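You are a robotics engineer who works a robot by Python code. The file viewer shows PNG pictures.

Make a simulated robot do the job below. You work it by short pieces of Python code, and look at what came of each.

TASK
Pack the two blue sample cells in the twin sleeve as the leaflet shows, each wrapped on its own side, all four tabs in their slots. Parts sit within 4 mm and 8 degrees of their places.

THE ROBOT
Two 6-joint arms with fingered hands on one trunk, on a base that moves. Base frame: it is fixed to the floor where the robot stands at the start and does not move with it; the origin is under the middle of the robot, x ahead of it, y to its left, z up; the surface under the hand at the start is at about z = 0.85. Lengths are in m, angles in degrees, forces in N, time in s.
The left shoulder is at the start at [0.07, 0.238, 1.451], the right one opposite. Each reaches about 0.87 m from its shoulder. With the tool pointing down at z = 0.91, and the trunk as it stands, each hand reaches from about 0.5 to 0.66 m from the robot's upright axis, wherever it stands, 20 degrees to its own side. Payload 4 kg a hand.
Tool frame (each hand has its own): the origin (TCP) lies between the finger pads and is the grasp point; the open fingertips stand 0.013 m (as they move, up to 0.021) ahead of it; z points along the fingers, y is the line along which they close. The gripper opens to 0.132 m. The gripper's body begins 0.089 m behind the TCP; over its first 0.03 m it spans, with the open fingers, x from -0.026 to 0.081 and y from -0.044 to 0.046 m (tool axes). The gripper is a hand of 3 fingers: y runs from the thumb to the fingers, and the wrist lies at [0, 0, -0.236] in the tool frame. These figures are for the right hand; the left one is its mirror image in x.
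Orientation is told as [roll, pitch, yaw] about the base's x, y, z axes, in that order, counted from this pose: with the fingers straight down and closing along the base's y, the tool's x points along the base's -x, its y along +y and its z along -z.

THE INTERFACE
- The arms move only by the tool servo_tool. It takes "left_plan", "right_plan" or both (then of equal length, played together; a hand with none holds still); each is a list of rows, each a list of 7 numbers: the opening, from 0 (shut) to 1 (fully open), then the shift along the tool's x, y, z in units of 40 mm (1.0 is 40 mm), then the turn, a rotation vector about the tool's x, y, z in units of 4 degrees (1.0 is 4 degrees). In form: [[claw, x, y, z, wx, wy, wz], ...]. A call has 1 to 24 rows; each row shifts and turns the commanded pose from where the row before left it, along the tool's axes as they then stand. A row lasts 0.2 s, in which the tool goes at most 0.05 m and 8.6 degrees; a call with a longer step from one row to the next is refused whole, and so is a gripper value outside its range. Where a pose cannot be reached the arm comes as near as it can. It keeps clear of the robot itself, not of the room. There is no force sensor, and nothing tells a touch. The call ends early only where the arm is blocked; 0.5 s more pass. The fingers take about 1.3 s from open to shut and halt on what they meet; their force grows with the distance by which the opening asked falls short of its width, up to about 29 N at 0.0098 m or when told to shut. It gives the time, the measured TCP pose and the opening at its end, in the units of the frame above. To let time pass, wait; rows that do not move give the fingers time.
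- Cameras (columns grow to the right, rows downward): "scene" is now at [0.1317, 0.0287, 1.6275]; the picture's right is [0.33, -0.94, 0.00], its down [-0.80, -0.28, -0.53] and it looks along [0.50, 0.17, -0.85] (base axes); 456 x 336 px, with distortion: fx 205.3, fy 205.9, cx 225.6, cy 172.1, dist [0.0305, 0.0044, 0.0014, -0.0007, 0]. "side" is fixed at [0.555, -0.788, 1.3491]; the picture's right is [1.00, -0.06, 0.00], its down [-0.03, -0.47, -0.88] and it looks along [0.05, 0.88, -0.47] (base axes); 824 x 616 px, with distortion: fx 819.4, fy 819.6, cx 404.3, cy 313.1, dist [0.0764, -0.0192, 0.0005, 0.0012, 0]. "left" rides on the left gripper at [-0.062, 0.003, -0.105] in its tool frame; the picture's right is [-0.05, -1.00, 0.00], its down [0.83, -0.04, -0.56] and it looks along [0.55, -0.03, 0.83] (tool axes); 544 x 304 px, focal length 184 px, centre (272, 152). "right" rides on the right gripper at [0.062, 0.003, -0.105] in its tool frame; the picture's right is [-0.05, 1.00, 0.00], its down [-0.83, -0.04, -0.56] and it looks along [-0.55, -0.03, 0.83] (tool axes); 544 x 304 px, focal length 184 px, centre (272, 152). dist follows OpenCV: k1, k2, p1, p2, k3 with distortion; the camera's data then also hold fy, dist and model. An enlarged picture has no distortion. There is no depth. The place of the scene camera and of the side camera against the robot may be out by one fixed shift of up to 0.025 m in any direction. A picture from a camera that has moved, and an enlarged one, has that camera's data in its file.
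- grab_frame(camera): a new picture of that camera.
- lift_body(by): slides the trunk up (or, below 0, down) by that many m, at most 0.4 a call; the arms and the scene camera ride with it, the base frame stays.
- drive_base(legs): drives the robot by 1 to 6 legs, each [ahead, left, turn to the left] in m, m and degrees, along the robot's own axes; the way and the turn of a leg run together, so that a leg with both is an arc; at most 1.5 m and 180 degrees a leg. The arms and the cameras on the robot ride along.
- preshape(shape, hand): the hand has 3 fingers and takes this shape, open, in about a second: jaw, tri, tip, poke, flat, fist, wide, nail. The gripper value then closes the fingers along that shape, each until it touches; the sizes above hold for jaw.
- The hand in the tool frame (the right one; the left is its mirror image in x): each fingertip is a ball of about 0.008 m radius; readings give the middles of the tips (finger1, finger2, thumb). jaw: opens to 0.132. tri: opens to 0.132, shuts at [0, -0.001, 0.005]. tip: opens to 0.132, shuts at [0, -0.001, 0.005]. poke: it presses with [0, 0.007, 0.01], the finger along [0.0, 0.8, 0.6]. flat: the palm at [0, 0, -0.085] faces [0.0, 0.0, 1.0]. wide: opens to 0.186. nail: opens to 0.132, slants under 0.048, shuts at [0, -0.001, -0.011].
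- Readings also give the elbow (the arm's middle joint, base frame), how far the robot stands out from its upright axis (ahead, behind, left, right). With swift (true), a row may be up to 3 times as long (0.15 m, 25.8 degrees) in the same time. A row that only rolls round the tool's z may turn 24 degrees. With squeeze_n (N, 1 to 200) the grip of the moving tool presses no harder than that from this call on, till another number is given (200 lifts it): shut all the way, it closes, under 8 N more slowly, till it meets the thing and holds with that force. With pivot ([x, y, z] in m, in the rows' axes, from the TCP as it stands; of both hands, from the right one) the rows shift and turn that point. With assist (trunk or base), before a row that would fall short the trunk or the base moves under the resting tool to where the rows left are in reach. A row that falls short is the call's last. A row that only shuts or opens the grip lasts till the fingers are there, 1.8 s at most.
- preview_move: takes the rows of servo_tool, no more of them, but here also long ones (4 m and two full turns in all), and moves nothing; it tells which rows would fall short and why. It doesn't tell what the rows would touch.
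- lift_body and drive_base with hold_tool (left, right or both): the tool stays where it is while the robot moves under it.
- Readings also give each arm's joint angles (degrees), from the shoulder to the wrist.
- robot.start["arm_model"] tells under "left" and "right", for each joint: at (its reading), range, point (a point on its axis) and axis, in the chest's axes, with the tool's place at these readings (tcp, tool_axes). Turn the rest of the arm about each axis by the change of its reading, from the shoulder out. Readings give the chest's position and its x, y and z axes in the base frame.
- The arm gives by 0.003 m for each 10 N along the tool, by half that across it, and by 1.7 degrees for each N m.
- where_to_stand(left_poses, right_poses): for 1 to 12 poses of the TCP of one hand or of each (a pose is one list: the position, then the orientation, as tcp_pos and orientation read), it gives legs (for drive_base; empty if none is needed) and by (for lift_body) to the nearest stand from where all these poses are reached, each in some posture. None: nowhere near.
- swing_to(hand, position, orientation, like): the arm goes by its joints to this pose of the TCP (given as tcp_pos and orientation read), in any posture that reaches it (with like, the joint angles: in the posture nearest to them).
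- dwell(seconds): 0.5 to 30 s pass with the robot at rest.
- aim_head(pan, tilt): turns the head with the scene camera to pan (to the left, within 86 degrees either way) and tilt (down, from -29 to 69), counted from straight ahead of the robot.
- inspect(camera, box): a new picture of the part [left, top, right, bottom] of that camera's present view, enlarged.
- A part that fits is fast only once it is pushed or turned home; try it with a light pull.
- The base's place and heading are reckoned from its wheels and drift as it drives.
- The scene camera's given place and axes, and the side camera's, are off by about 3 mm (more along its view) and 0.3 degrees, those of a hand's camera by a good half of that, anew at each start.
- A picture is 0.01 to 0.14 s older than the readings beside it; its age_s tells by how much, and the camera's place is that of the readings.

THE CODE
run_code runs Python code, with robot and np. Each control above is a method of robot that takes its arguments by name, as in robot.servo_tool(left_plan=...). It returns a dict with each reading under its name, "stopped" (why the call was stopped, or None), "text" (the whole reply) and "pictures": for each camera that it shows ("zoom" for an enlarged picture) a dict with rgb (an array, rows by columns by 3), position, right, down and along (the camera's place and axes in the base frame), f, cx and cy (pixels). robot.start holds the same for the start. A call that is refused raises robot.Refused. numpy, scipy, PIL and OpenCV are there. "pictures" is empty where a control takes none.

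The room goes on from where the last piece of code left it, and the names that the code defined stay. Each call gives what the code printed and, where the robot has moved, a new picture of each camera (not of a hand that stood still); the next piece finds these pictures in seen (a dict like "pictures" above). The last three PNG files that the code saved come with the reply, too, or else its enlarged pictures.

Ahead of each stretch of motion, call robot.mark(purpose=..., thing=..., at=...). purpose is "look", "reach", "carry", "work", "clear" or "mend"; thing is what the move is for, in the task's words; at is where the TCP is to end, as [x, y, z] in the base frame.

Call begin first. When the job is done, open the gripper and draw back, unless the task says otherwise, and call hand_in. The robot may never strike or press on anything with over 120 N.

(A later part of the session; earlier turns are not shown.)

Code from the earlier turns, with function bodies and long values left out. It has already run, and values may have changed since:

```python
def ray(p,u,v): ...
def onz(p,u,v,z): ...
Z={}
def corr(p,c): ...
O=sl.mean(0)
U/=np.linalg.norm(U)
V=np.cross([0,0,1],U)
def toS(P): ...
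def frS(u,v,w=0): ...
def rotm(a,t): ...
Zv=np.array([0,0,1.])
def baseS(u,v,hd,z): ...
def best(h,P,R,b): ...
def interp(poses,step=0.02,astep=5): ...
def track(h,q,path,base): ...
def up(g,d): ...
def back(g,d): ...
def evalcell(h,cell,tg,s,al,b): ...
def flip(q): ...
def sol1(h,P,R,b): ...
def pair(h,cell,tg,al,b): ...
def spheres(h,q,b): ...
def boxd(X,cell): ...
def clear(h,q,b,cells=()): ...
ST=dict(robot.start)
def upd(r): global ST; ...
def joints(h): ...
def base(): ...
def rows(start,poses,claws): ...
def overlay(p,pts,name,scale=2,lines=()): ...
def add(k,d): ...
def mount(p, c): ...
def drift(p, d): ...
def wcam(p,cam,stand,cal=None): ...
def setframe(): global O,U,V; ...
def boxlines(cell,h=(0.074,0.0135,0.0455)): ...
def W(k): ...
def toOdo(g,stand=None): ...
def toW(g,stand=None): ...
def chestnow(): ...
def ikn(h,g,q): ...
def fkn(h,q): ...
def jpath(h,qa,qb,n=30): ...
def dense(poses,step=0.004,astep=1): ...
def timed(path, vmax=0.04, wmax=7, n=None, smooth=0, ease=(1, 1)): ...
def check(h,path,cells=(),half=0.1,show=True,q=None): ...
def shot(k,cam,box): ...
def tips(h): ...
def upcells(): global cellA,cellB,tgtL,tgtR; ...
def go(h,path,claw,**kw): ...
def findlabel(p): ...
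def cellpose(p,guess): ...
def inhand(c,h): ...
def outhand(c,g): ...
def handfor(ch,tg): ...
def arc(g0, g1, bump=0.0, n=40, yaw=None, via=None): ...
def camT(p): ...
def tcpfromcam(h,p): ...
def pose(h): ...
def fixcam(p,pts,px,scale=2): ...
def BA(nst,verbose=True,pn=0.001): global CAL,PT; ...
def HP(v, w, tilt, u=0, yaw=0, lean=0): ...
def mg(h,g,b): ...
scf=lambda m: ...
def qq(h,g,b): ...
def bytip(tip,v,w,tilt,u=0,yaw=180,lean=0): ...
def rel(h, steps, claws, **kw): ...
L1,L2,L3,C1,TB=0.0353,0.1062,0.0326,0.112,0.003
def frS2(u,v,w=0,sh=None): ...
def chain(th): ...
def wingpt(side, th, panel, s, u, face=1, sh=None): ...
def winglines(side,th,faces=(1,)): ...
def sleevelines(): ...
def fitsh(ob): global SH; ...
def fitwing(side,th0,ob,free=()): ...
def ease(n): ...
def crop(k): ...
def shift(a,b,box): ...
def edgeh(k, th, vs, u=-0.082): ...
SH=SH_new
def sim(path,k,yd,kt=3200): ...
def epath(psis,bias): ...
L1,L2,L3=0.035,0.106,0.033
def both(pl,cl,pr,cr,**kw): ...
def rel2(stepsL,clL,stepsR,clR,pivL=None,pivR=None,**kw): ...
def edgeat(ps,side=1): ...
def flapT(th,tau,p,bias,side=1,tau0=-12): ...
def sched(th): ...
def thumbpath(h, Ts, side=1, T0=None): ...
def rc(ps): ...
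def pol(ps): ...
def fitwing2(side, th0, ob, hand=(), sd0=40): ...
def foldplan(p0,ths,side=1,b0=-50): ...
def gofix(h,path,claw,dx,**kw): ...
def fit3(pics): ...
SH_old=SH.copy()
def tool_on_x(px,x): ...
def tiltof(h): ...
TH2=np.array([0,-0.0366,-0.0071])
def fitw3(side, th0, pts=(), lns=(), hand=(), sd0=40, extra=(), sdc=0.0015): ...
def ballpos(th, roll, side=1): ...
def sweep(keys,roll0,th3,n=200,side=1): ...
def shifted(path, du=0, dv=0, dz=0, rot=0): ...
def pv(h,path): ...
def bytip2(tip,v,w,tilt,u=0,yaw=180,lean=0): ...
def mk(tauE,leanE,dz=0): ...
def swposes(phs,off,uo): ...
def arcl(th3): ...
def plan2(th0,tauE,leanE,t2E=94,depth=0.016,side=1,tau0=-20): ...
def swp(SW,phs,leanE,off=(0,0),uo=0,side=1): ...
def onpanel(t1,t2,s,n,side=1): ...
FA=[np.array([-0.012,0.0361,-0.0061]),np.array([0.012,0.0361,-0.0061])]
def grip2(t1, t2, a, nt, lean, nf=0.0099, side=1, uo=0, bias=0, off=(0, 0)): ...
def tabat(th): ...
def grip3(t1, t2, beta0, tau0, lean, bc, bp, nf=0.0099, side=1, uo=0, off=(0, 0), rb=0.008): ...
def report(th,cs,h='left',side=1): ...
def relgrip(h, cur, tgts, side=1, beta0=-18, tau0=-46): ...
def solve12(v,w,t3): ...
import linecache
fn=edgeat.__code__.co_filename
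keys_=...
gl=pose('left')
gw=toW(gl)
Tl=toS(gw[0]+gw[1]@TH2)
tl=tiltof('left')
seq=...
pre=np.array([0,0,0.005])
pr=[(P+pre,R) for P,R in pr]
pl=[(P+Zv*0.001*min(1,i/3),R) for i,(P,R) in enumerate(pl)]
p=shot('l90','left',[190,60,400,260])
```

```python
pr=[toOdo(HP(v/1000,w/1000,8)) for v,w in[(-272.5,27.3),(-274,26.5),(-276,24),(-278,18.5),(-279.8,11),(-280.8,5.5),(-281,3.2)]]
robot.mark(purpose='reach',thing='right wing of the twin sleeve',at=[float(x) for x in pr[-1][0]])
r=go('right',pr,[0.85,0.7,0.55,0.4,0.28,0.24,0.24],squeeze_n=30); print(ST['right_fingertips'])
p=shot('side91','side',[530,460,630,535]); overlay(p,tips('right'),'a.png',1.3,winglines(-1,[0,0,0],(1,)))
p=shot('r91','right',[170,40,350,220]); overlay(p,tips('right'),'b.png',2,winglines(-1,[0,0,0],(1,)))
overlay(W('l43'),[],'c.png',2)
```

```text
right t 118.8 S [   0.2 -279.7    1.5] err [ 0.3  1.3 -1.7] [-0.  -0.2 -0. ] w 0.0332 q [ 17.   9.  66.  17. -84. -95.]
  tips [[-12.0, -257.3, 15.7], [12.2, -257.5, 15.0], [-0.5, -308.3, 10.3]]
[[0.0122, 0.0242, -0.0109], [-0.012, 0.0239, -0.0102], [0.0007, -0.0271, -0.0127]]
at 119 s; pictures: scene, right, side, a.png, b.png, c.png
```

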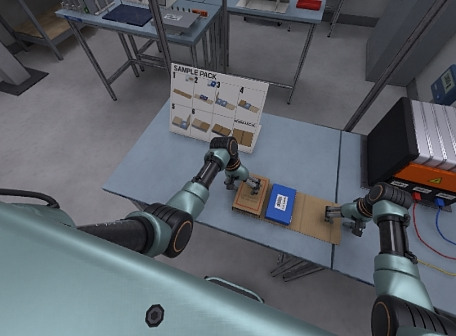

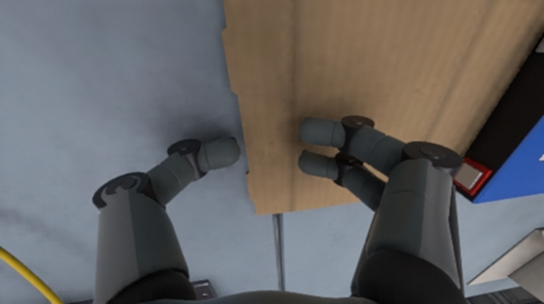

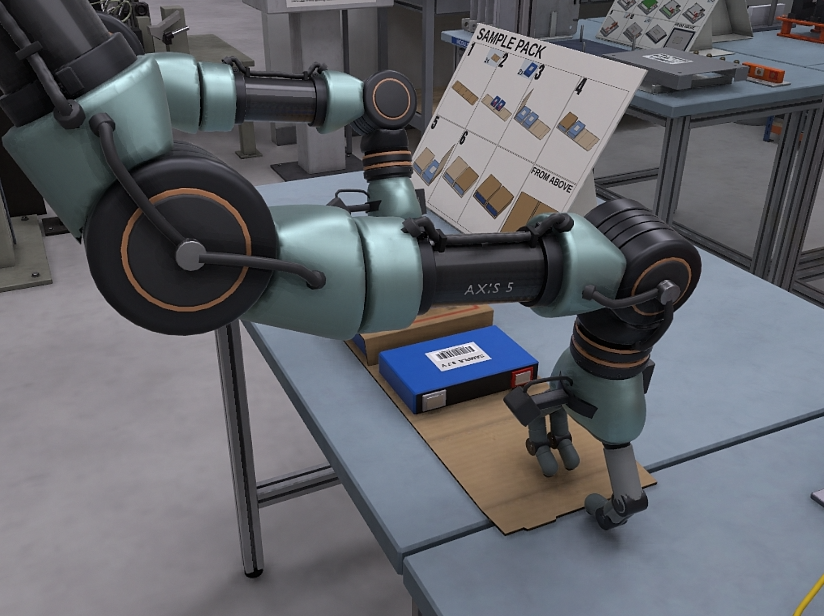

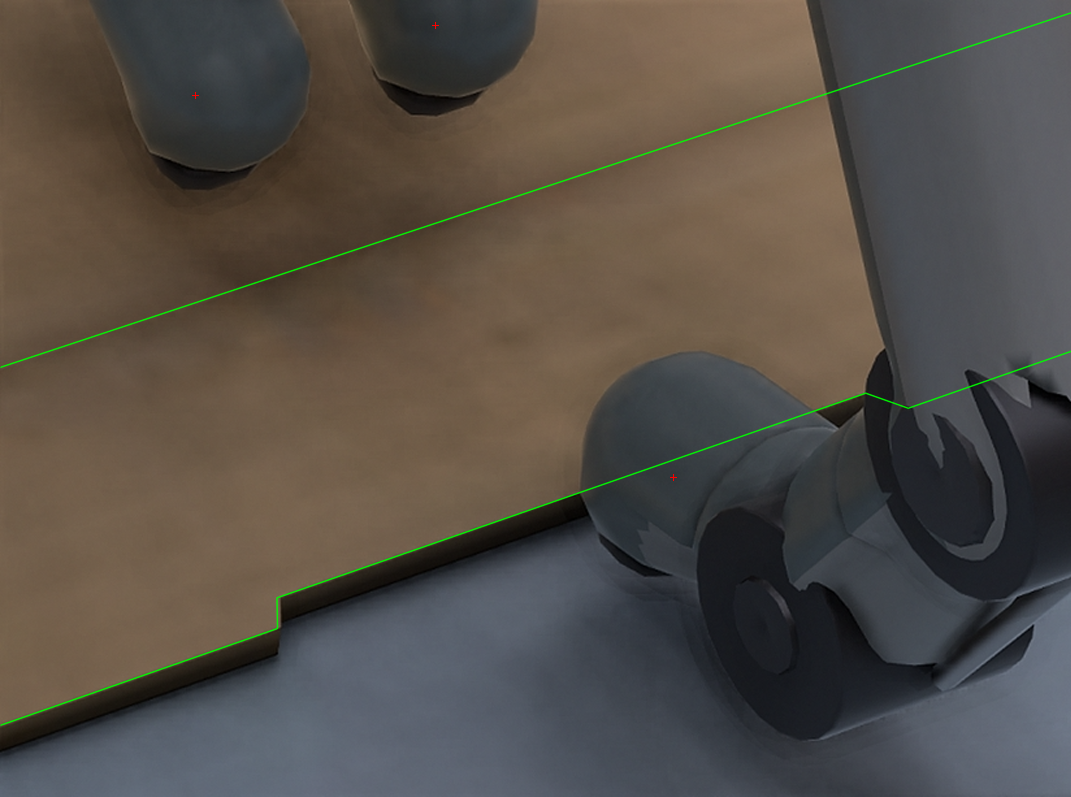

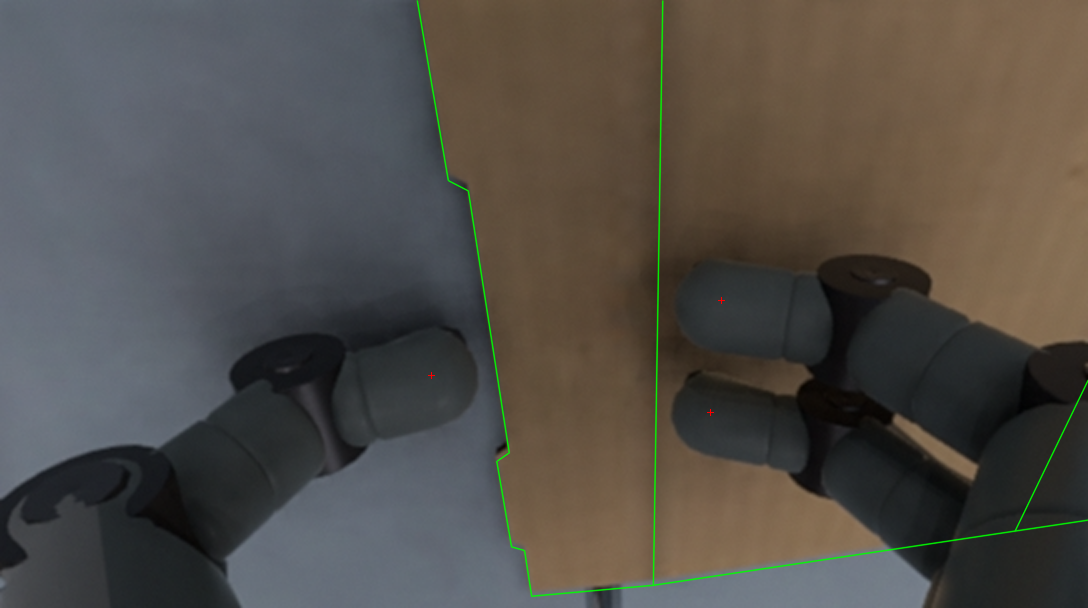

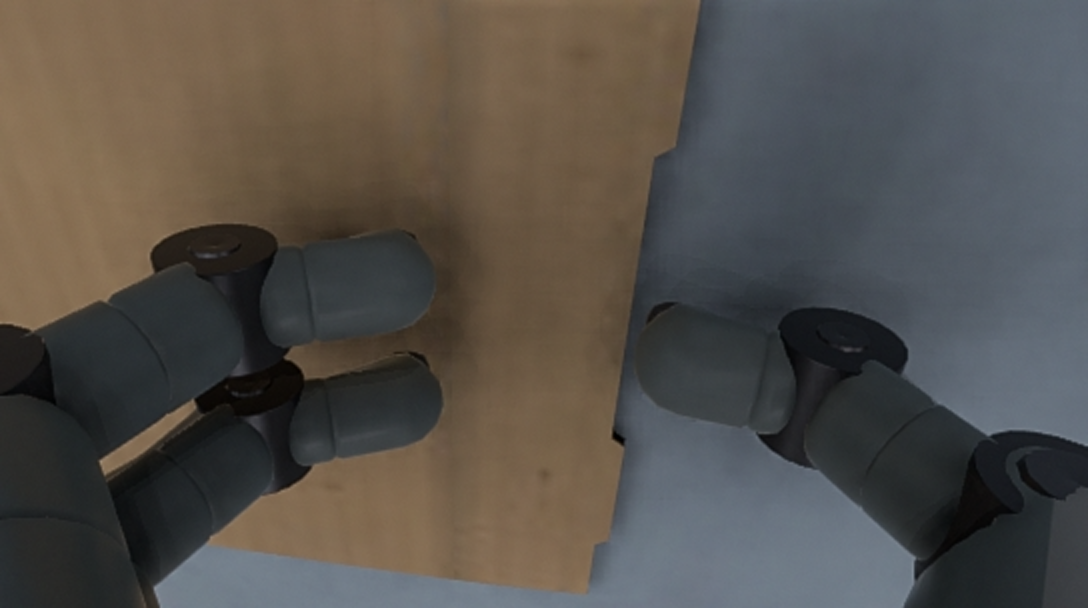

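```python
def tool_px(k,h,px,x=0):
    p=Z[k]; g=tcpfromcam(h,p); o,d=ray(p,px[0]/2,px[1]/2); o=g[1].T@(o-g[0]); d=g[1].T@d
    return np.round((o+d*(x-o[0])/d[0])*1000,1)
print('left ball',tool_px('l43','left',(692,362)),'front',tool_px('l43','left',(636,358)))
print('right ball',tool_px('r91','right',(425,382)),'front',tool_px('r91','right',(478,378)))
E=0.286
x=fixcam(W('r91'),[frS2(-0.029,-E),frS2(-0.031,-E-.003),frS2(0.029,-E),frS2(0.031,-E-.003),frS2(0.061,-E),frS2(0.079,-E)],[(468,188),(447,179),(508,451),(496,459),(524,549),(531,594)])
g=pose('right'); gw=toW(g); print('TCP',toS(gw[0]+x[:3])*1000,'tilt',tiltof('right'))
# thumb ball in the side picture
o,d=ray(W('side91'),690/1.3,462/1.3); Tm=gw[0]+x[:3]+gw[1]@[0,-0.0255,-0.0122]; e=Tm-o; print('thumb',toS(Tm)*1000,'side ray miss',(lambda m:np.round([m@U,m@V,m[2]],4)*1000)(o+d*(e@d)/(d@d)-Tm))
overlay(W('l44'),[],'a.png',2)
```

```text
left ball [  0.  -25.  -14.1] front [  0.  -16.1 -13.6]
right ball [ -0.  -29.1 -11.3] front [ -0.  -19.4 -10.7]
cam fix [0.3 0.1 0.4] [ 0.   -0.01  0.  ] rms 0.42
TCP [   0.4986 -279.6019    1.9663] tilt 7.9924119810720065
thumb [   0.4572 -306.5505   10.5021] side ray miss [ 1.2 -1.1  0. ]
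at 119 s; pictures: a.png
```

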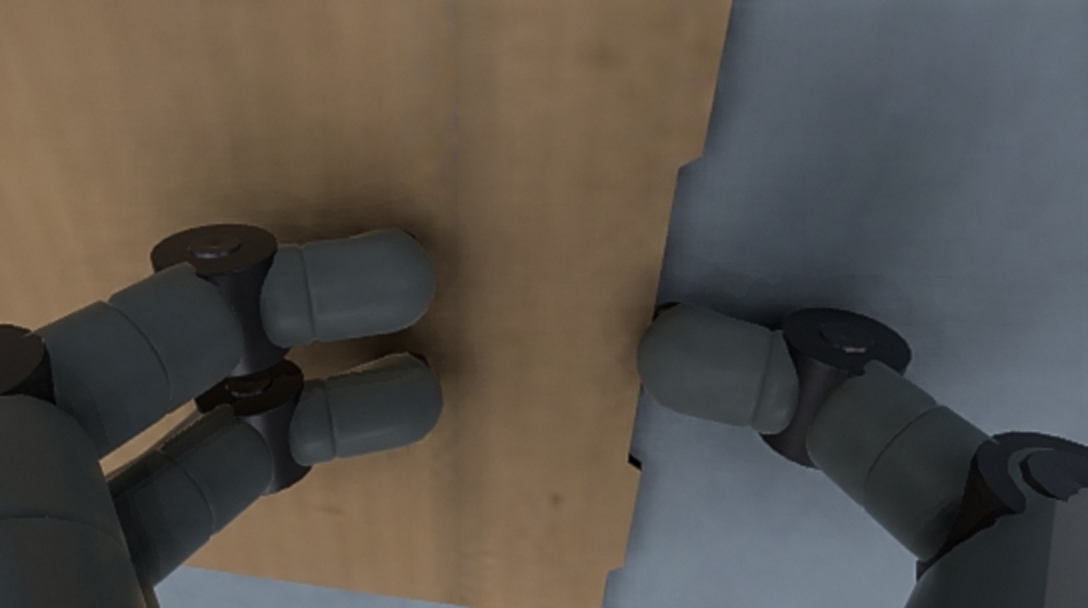

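```python
def tri2(obs):
    A=np.zeros((3,3)); b=np.zeros(3); rs=[]
    for p,px in obs:
        o,d=ray(p,*px); d=d/np.linalg.norm(d); M=np.eye(3)-np.outer(d,d); A+=M; b+=M@o; rs.append((o,M))
    X=np.linalg.solve(A,b); return X,[round(float(np.linalg.norm(M@(X-o))*1000),2) for o,M in rs]
pr_=corr(W('r91'),x)
X,res=tri2([(pr_,(426/2,381/2)),(W('side91'),(688/1.3,460/1.3))]); print(toS(X)*1000,res,'tool',np.round(gw[1].T@(X-gw[0]-x[:3])*1000,1))
print('front on w=10',toS(onz(pr_,478/2,378/2,O[2]+0.0105))*1000,'nail tip',toS(onz(pr_,463/2,338/2,O[2]+0.002))*1000,'edge',toS(frS2(0,-E))*1000)
xl=fixcam(W('l44'),[frS2(-0.029,E,sh=SH_old),frS2(-0.031,E+.003,sh=SH_old),frS2(0.029,E,sh=SH_old),frS2(0.061,E,sh=SH_old)],[(680,168),(703,156),(628,459),(610,573)])
pl_=corr(W('l44'),xl)
print('left: front',toS(onz(pl_,638/2,358/2,O[2]+0.0065))*1000,'nail tip',toS(onz(pl_,654/2,315/2,O[2]-0.002))*1000,'edge',toS(frS2(0,E,sh=SH_old))*1000,'TCP',toS(toW(tcpfromcam('left',Z['l44']))[0]+xl[:3])*1000)
```

```text
[  -0.0226 -309.0441   12.346 ] [0.18, 0.18] tool [  0.5 -27.7 -14.4]
front on w=10 [   1.6427 -300.1014   10.5   ] nail tip [  -2.2587 -302.4037    2.    ] edge [  -0.6235 -297.3558    0.    ]
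cam fix [ 2.   1.  -0.4] [-0.01  0.05 -0.05] rms 1.34
left: front [  1.7677 278.8759   6.5   ] nail tip [ -1.6143 281.0747  -2.    ] edge [  1.1267 280.8832   0.    ] TCP [  1.9973 261.5367  -3.4601]
at 119 s; pictures: none, as the robot has not moved
```

```python
robot.mark(purpose='reach',thing='right wing of the twin sleeve',at=[float(v) for v in pose('right')[0]+0.0064*V-0.006*Zv])
r=rel('right',[(0,0.8,-2.5,0.8),(0,1.8,-5,1.6),(0,3,-6,2),(0,4.9,-6,2),(0,6.4,-6,2)],0.24,piv=(0,-0.309,0.0123))
p=shot('side92','side',[530,460,630,535]); overlay(p,[],'a.png',1.3,winglines(-1,[0,0,0],(1,)))
p=shot('r92','right',[170,40,350,220]); overlay(p,[],'b.png',2)
```

```text
right t 120.3 w 0.0318 [[0.0122, 0.0242, -0.0109], [-0.0121, 0.0239, -0.011], [-0.0001, -0.0271, -0.011]] q [ 17.  10.  65.  19. -83. -95.]
  tips [[-11.0, -254.6, 14.9], [13.3, -254.9, 15.1], [1.3, -305.2, 6.4]]
at 120 s; pictures: scene, right, side, a.png, b.png
```

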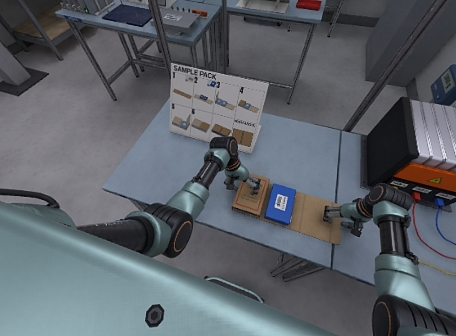

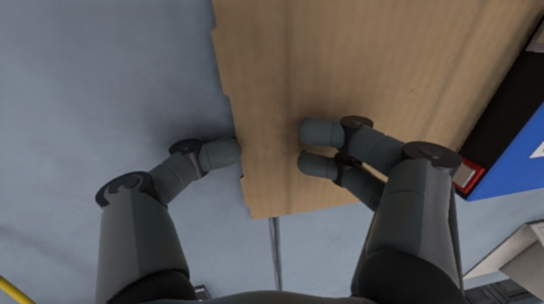

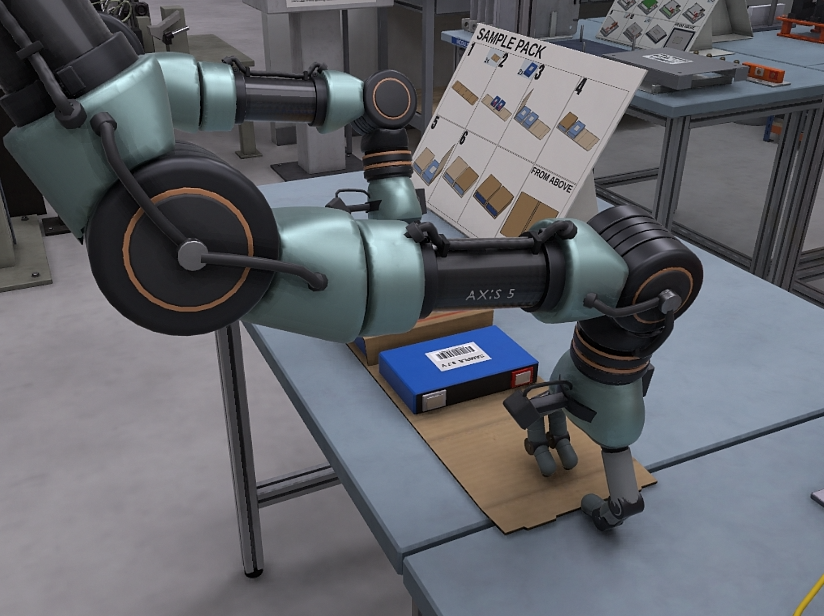

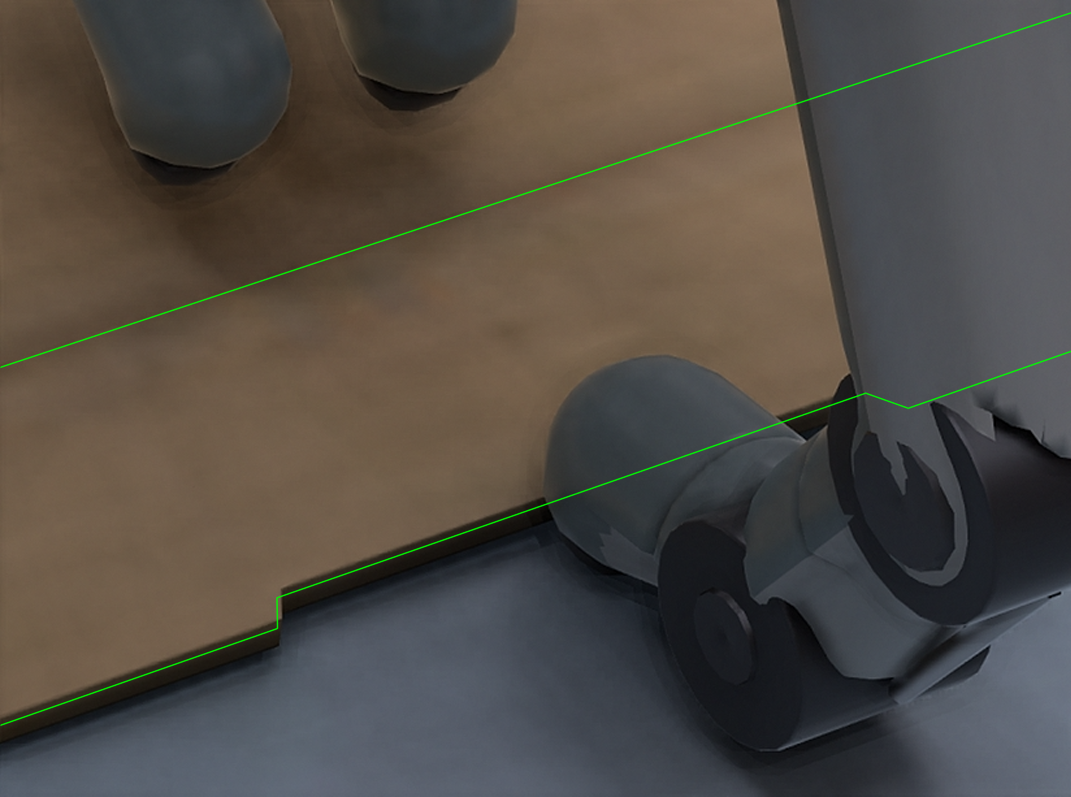

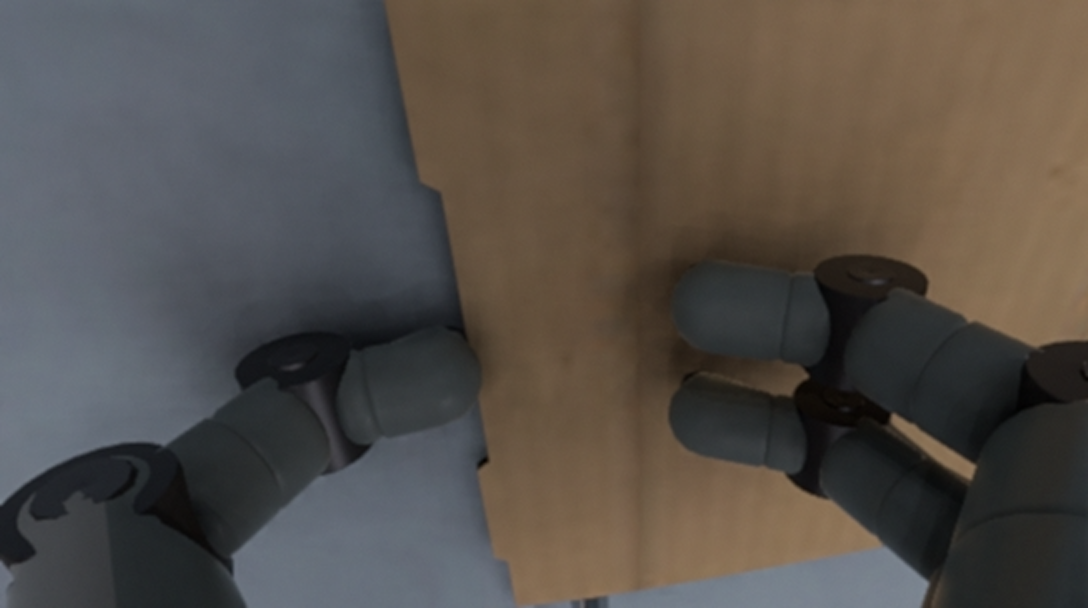

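```python
PS_=[0,2,5,10,15,20,25,30,35,40,45,52]; BI_=[0,1.0,1.4,1.9,2.5,3.3,4.3,5.7,7.4,9.4,11.8,15.6]
e0=edgeat(0,-1); steps=[(0,0.7,0,0)]
pss=[0.6,1.8,3.6,5.8,8.2,10.8,13.5,16.3,19.2,22.2,25.2,28.3,31.4,34.5,37.6,40.7,43.6,46.3,48.6,50.4,51.6,52]
for ps in pss:
    e=(edgeat(ps,-1)-e0)*1000; steps.append((0,-min(e[0],-0.7),e[1],-np.interp(ps,[0,8,25,52],[0,0.7,5,13])))
g=pose('right'); gw=toW(g); pv_=frS(0,-e0[0],e0[1]); path=[]
for du,dv,dw,dt in steps:
    R=rotm(U,np.radians(dt)); path.append(toOdo((pv_+R@(gw[0]-pv_)+(dv*V+dw*Zv)/1000,R@gw[1])))
ok=pv('right',path); print(ok)
if ok=='ok':
    robot.mark(purpose='work',thing='right wing of the twin sleeve',at=[float(v) for v in path[-1][0]])
    r=go('right',path,0.24)
    p=shot('side93','side',[420,250,700,500]); overlay(p,[],'a.png',1.3,winglines(-1,[8,53,0],(-1,)))
    p=shot('r93','right',[100,0,420,260]); overlay(p,[],'b.png',2,winglines(-1,[8,53,0],(1,)))
```

```text
ok
right t 126.0 S [   0.5 -198.5  118. ] err [-0.7  1.8 -2.2] [ 0.3  0.1 -0.2] w 0.031 q [  16.   -8.   89.  -11. -105.  -90.]
  tips [[-11.6, -173.7, 127.6], [12.7, -174.1, 127.8], [0.6, -222.9, 131.4]]
at 126 s; pictures: scene, right, side, a.png, b.png
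```

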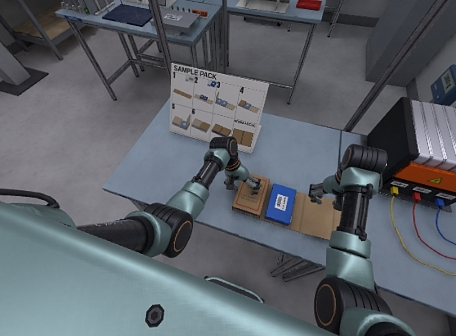

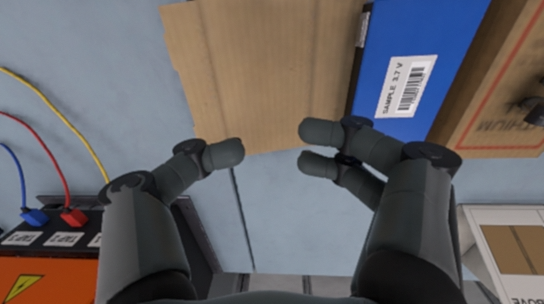

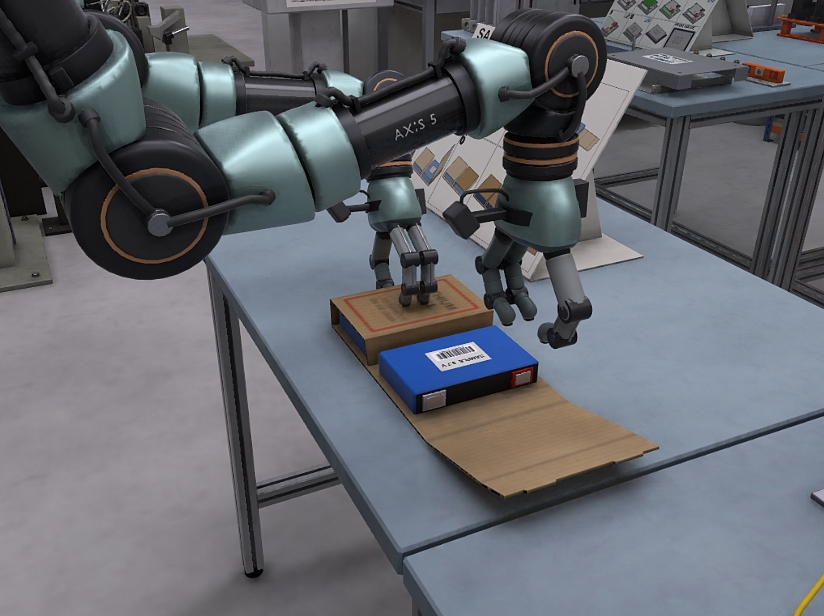

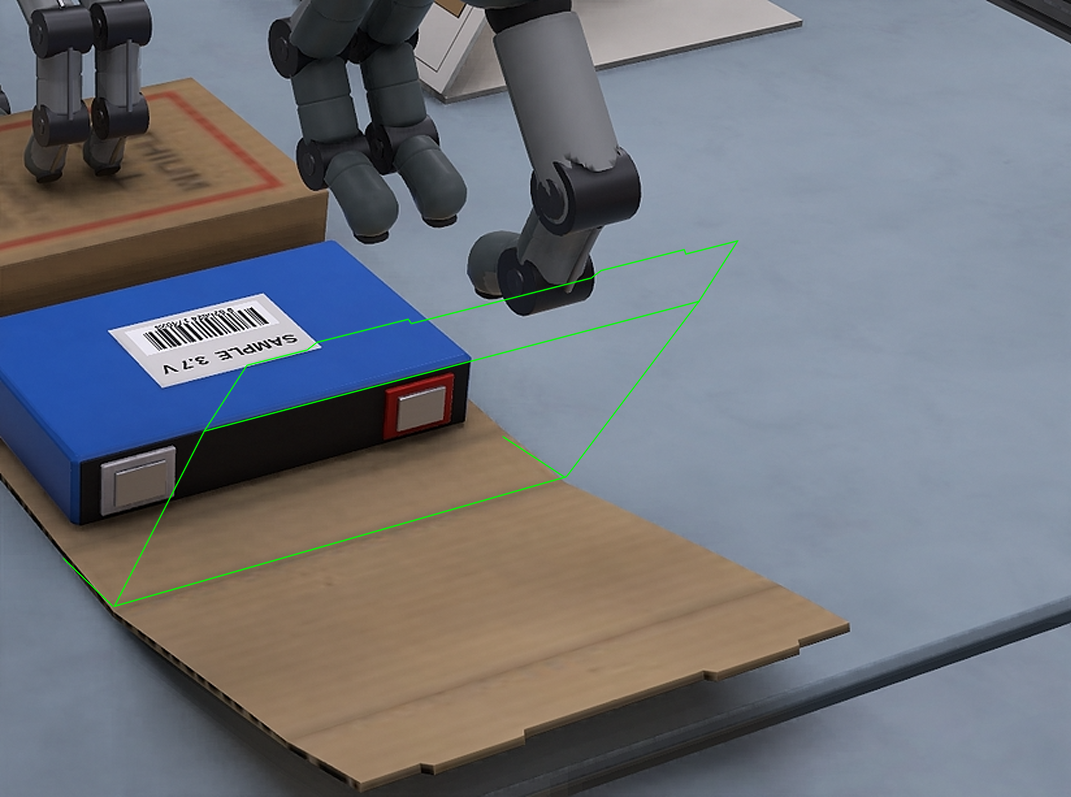

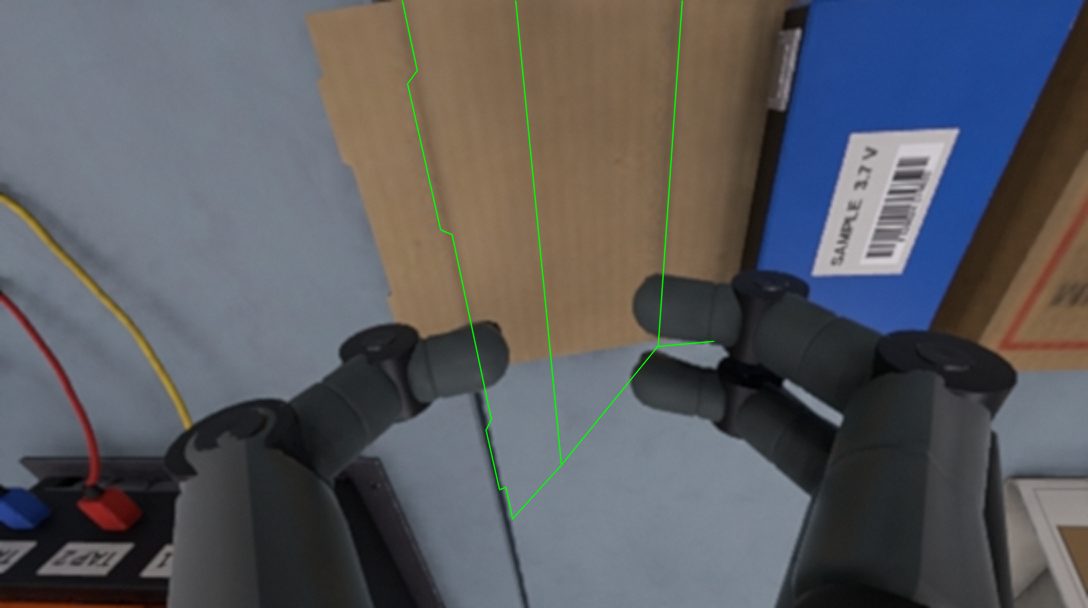

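```python
th,_=fitw3(-1,[0,12,0],[('side93',(3,L3,-0.079,1),(360,783)),('side93',(3,L3,0.079,1),(849,624)),('side93',(3,L3+.003,-0.031,1),(524,737)),('side93',(3,L3+.003,0.031,1),(712,675)),('side93',(3,L3+.003,0.059,1),(800,648)),('side93',(3,0,-0.082,1),(287,739)),('side93',(3,0,0.082,1),(779,584))],
   [('side93',(2,0,-0.082,1),(2,L2,-0.082,1),(140,629)),('side93',(2,0,0.082,1),(2,L2,0.082,1),(600,498))],sd0=[3,40,10])
p=shot('side94','side',[400,370,680,560]); overlay(p,[],'a.png',1.3,winglines(-1,th,(1,)))
p=shot('side95','side',[315,270,415,370]); overlay(p,[],'b.png',1.3,winglines(1,[88.5,91.5,87],(-1,)))
```

```text
th [ 1.  13.6 -0.2] sd [0.8 1.  0.8] rms 0.73 chain [[112.0, -1.5], [147.0, -0.9], [249.6, 25.8], [281.5, 34.0]] tab [284.4  34.7] cam [0. 0. 0.] [1.5 1.5 1.5]
  res [-0.2  1.1 -0.1  0.2 -0.1  0.2  2.6 -0.6 -0.9 -0.8 -0.9  0.3 -0.1 -0.4 -0.6  0.3]
at 126 s; pictures: a.png, b.png
```

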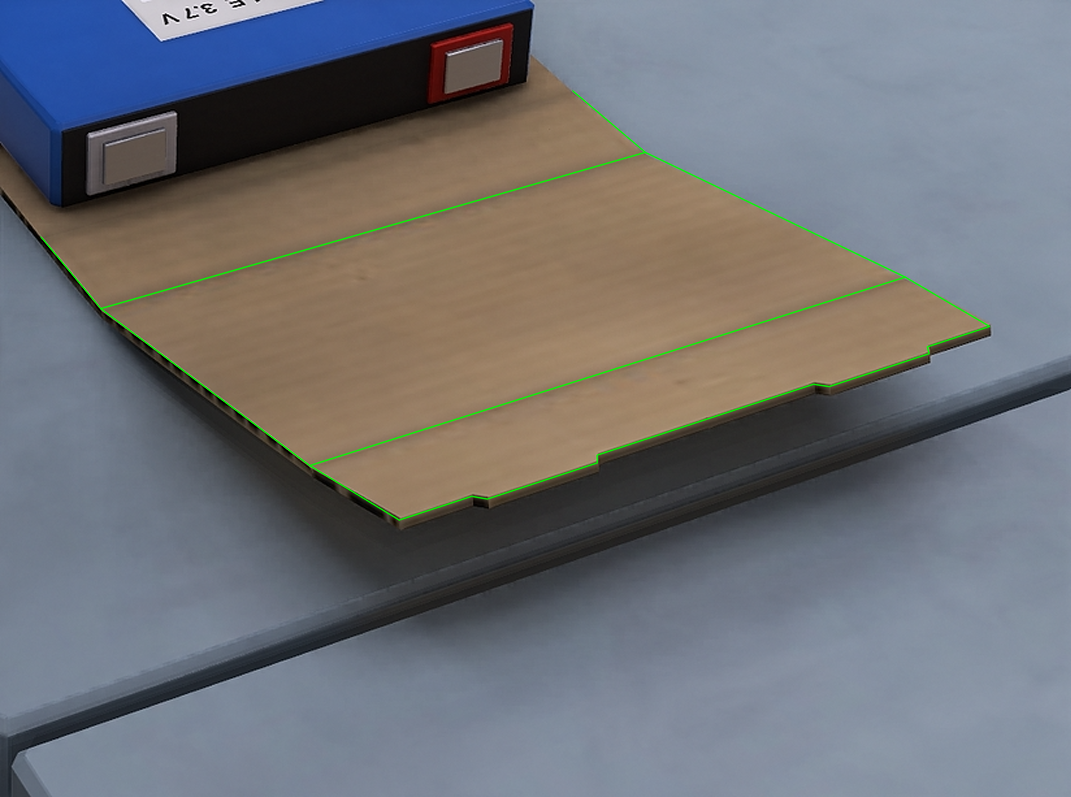

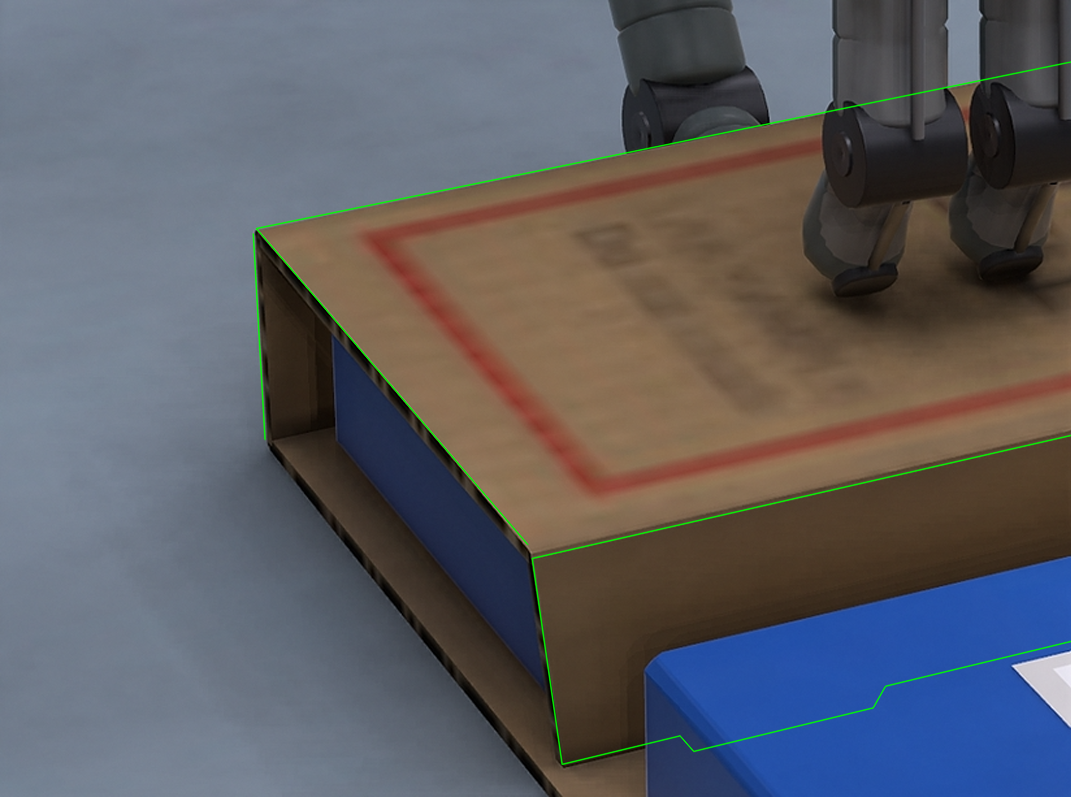

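```python
THR=np.array([0,-0.0335,-0.0135]); FIR=np.array([0,0.0311,-0.0113])
def bR(tip,v,w,tau,lean=0,u=0): return bytip2(tip,-v,w,-tau,u,0,lean)
wp=[(230,129,2.3),(248,119,0.8),(272,101,-1.5),(294,77,-3.8),(306,53,-5.3),(309,38,-6),(309,33,-6)]
pr=[bR(THR,v/1000,w/1000,t) for v,w,t in wp]; print(pv('right',pr))
robot.mark(purpose='reach',thing='end flap of the right wing',at=[float(v) for v in pr[-1][0]])
r=go('right',pr,[0.27,0.3,0.33,0.345,0.345,0.345,0.345]); print(ST['right_fingertips'])
p=shot('side96','side',[500,400,660,520]); overlay(p,[],'a.png',1.3,winglines(-1,th,(1,)))
p=shot('r96','right',[150,30,370,250]); overlay(p,[],'b.png',2,winglines(-1,th,(1,)))
```

```text
ok
right t 127.8 S [   1.3 -274.5   23.4] err [ 1.3 -0.2  0.3] [-0.2  0.1  0.3] w 0.0436 q [ 16.   8.  71.  13. -88. -93.]
  tips [[-10.8, -244.3, 37.5], [13.8, -244.8, 37.4], [1.3, -307.1, 32.6]]
[[0.0119, 0.0315, -0.011], [-0.0127, 0.0309, -0.011], [0.0002, -0.0315, -0.0124]]
at 128 s; pictures: scene, right, side, a.png, b.png
```

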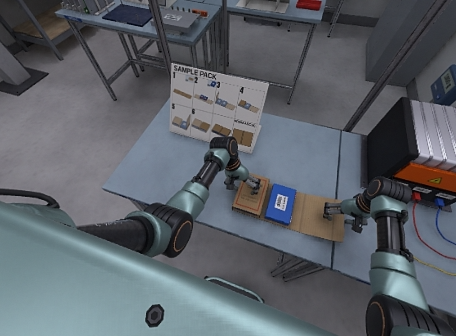

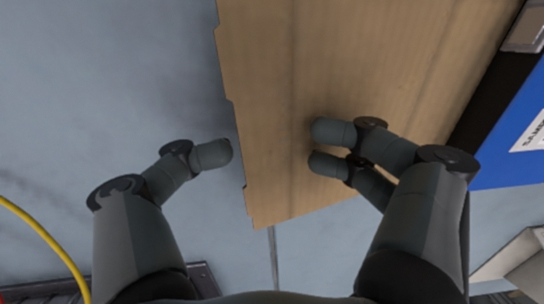

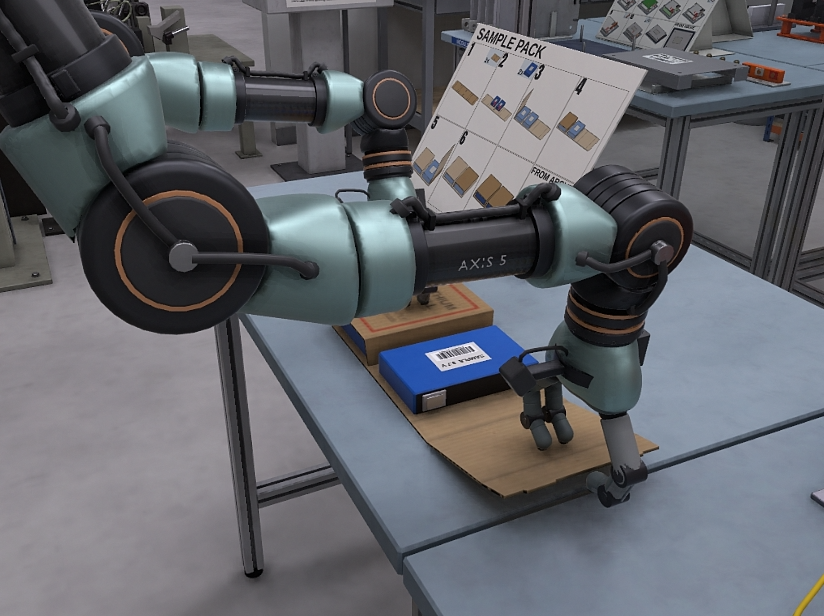

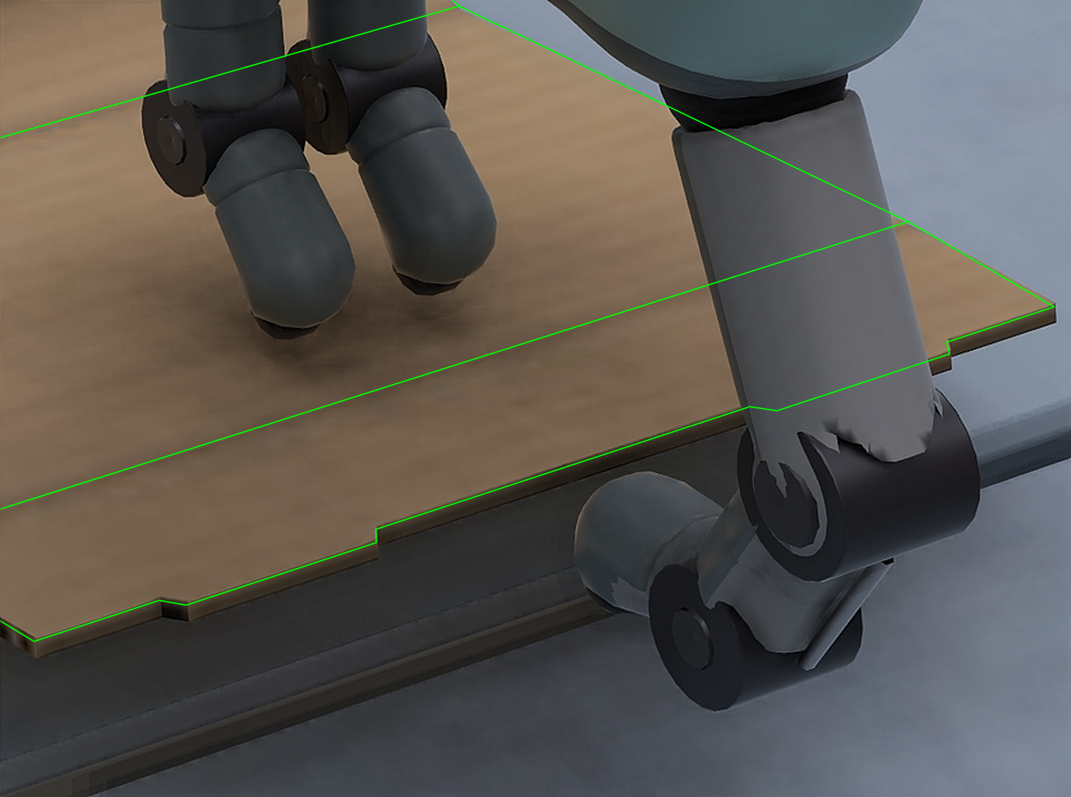

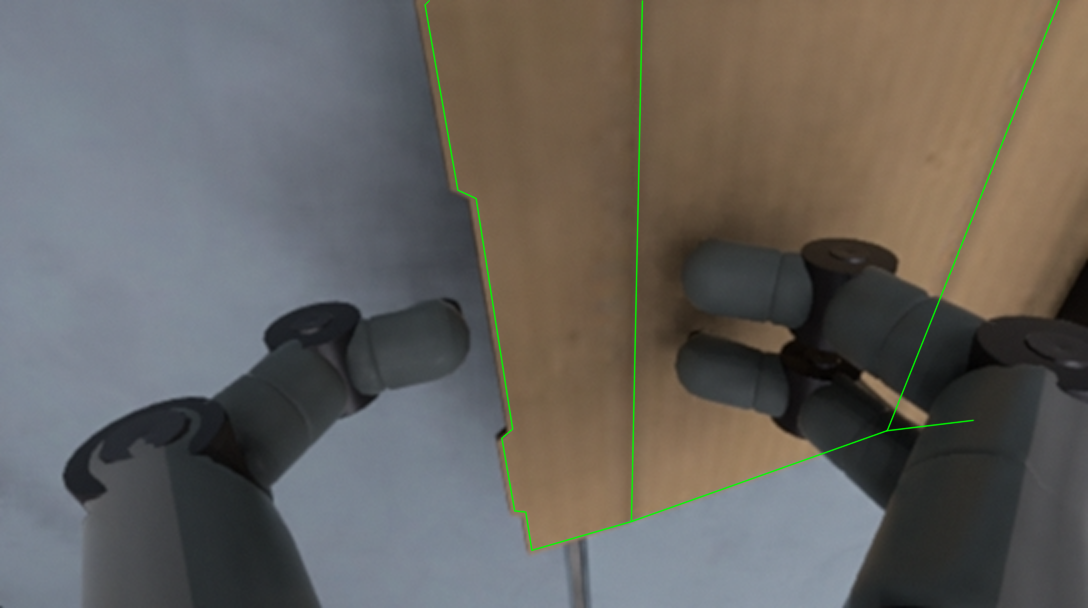

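```python
th,cs=fitw3(-1,th,[('side96',(3,L3,-0.079,1),(35,640)),('side96',(3,L3,0.079,1),(1054,303)),('side96',(3,L3+.003,-0.031,1),(377,542)),('side96',(3,L3+.003,-0.059,1),(188,603)),
  ('r96',(3,L3,-0.029,1),(471,198)),('r96',(3,L3+.003,-0.031,1),(452,190)),('r96',(3,L3,0.029,1),(508,428)),('r96',(3,L3,0.079,1),(528,552))],[('r96',(2,0,0.082,1),(2,L2,0.082,1),(800,462))],hand=('r96',),sd0=[0.5,2,0.5])
pc=corr(W('r96'),np.r_[cs,0,0,0]); gw=toW(pose('right'))
for nm,a,b in[('thumb',(428,340),(643,540)),('f1',(722,277),(298,270)),('f2',(711,370),(440,228))]:
    X,res=tri2([(pc,np.array(a)/2),(W('side96'),np.array(b)/1.3)]); print(nm,np.round(toS(X)*1000,1),res,'tool',np.round(gw[1].T@(X-gw[0]-cs)*1000,1))
```

```text
th [ 1.3 13.4 -0.3] sd [0.4 0.5 0.5] rms 0.59 chain [[112.0, -1.5], [147.0, -0.7], [249.5, 26.1], [281.5, 34.3]] tab [284.4  35. ] cam [ 0.3  1.  -0. ] [0.3 0.2 0.5]
  res [-0.7 -0.3  0.2  1.4 -0.4 -0.8 -1.2  0.2 -0.4  0.   0.  -0.2  0.4  1.1  0.4 -0.6 -0.5]
thumb [   1.2 -306.8   33.8] [0.2, 0.2] tool [  0.6 -32.1 -13.7]
f1 [  -8.3 -242.9   35.5] [0.16, 0.16] tool [ 9.7 31.6 -9. ]
f2 [  15.4 -243.    35.6] [0.64, 0.64] tool [-14.   31.5  -9.1]
at 128 s; pictures: none, as the robot has not moved
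```

```python
THR=np.array([0,-0.032,-0.0132]); FIR=np.array([0,0.0313,-0.0108])
def foldplan2(p0,ths,side=-1,b0=-60,tau0=-8,rb=0.0086):
    out=[]; d=FIR-THR
    for t3 in ths:
        p=np.interp(t3,[0,55,200],[p0,0,0]); a=np.radians(p+t3)
        H=np.array([C1+L1+side*SH[1]+L2*np.cos(np.radians(p)),-0.0015+L2*np.sin(np.radians(p))])
        t=np.array([np.cos(a),np.sin(a)]); no=np.array([np.sin(a),-np.cos(a)]); tau=tau0
        for it in range(40):
            b=np.radians(b0+tau-tau0); over=a-np.pi/2-b
            T=H+L3*t+0.0015*no+rb*np.array([np.cos(b),np.sin(b)]) if over<=0 else H+(L3-rb*over)*t+(rb+0.0015)*no
            F=T+rotm(Zv,np.radians(tau))[:2,:2]@[-d[1],-d[2]]
            gap=(F-H)@[-np.sin(np.radians(p)),np.cos(np.radians(p))]-0.0015-0.0095
            tau+=np.degrees((gap-0.0008)/0.063)*0.7
        out.append((T[0],T[1],tau)); print(t3,round(p,1),np.round(T*1000,1),np.round(F*1000,1),round(tau,1),'d',round(33-rb*1000*max(over,0),1))
    return out
fp=foldplan2(15.0,[0,8,20,33,46,58,72,86,100,113,123,128])
T0=np.array(fp[0][:2])
Ts=[(T0[0]+0.0065,T0[1]+0.002,-5.5),(T0[0]+0.002,T0[1]-0.0003,fp[0][2]-0.5),(T0[0],T0[1]-0.0006,fp[0][2])]+fp[1:]
print(np.round(np.array(Ts[:3])*[1000,1000,1],1))
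prF=[(P-cs,R) for P,R in[bR(THR,v,w,t) for v,w,t in Ts]]; print(pv('right',prF))
```

```text
0 15.0 [297.4  25.6] [234.3  31.1] -7.1 d 33.0
8 12.8 [297.8  25.2] [234.5  27.9] -4.7 d 33.0
20 9.5 [297.5  24.1] [234.1  23.2] -1.3 d 33.0
33 6.0 [295.9  22.6] [232.7  18.2] 1.8 d 33.0
46 2.5 [293.1  20.3] [230.1  13.4] 4.1 d 32.0
58 0.0 [289.3  19.4] [226.6  10.3] 6.0 d 30.9
72 0.0 [283.   23.3] [221.   10.3] 9.7 d 29.3
86 0.0 [276.4  25.2] [214.8  10.3] 11.5 d 27.5
100 0.0 [269.9  25.3] [208.3  10.3] 11.5 d 25.4
113 0.0 [264.6  23.9] [202.7  10.3] 10.2 d 23.3
123 0.0 [261.1  22. ] [198.9  10.3] 8.5 d 21.5
128 0.0 [259.6  21. ] [197.2  10.3] 7.5 d 20.6
[[303.9  27.6  -5.5]
 [299.4  25.3  -7.6]
 [297.4  25.   -7.1]]
ok
at 128 s; pictures: scene, side
```

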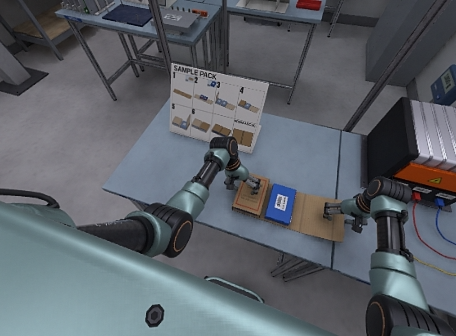

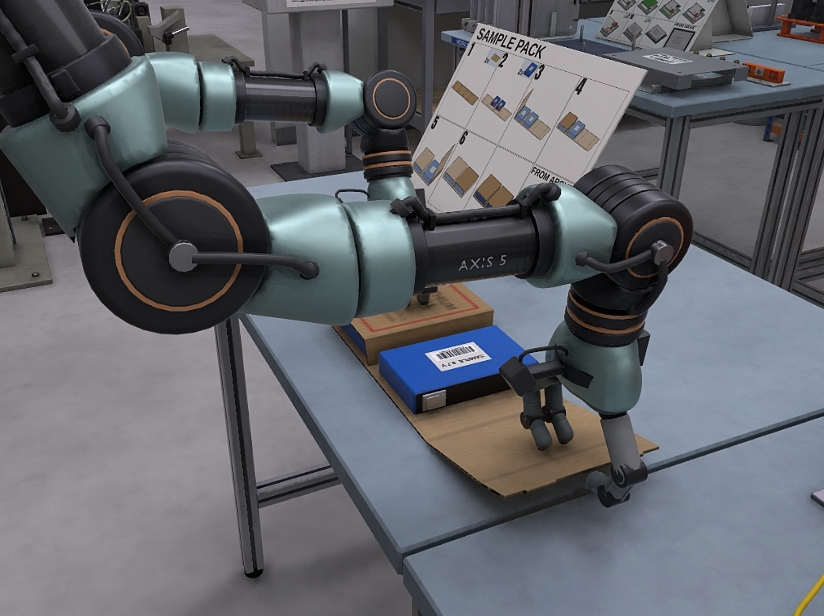

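```python
robot.mark(purpose='work',thing='end flap of the right wing',at=[float(v) for v in prF[-1][0]])
r=go('right',prF,0.345); print(ST['right_fingertips'])
p=shot('side97','side',[460,400,660,550]); overlay(p,[],'a.png',1.3,winglines(-1,[0,0,118],(-1,)))
p=shot('r97','right',[150,30,370,250]); overlay(p,[],'b.png',2,winglines(-1,[0,0,118],(-1,)))
p=shot('side98','side',[340,300,540,440]); overlay(p,[],'c.png',1.3,winglines(1,[88.5,91.5,87],(-1,)))
```

```text
right t 131.1 S [  -0.4 -233.5    5. ] err [-0.2 -2.8  1.3] [-0.5  0.1 -0.2] w 0.0449 q [ 16.  -4.  68. -12. -85. -87.]
  tips [[-13.0, -203.8, 11.7], [11.9, -205.2, 13.4], [0.0, -265.4, 20.5]]
[[0.0128, 0.028, -0.0107], [-0.0121, 0.0265, -0.0122], [-0.0005, -0.0342, -0.0108]]
at 131 s; pictures: scene, right, side, a.png, b.png, c.png
```

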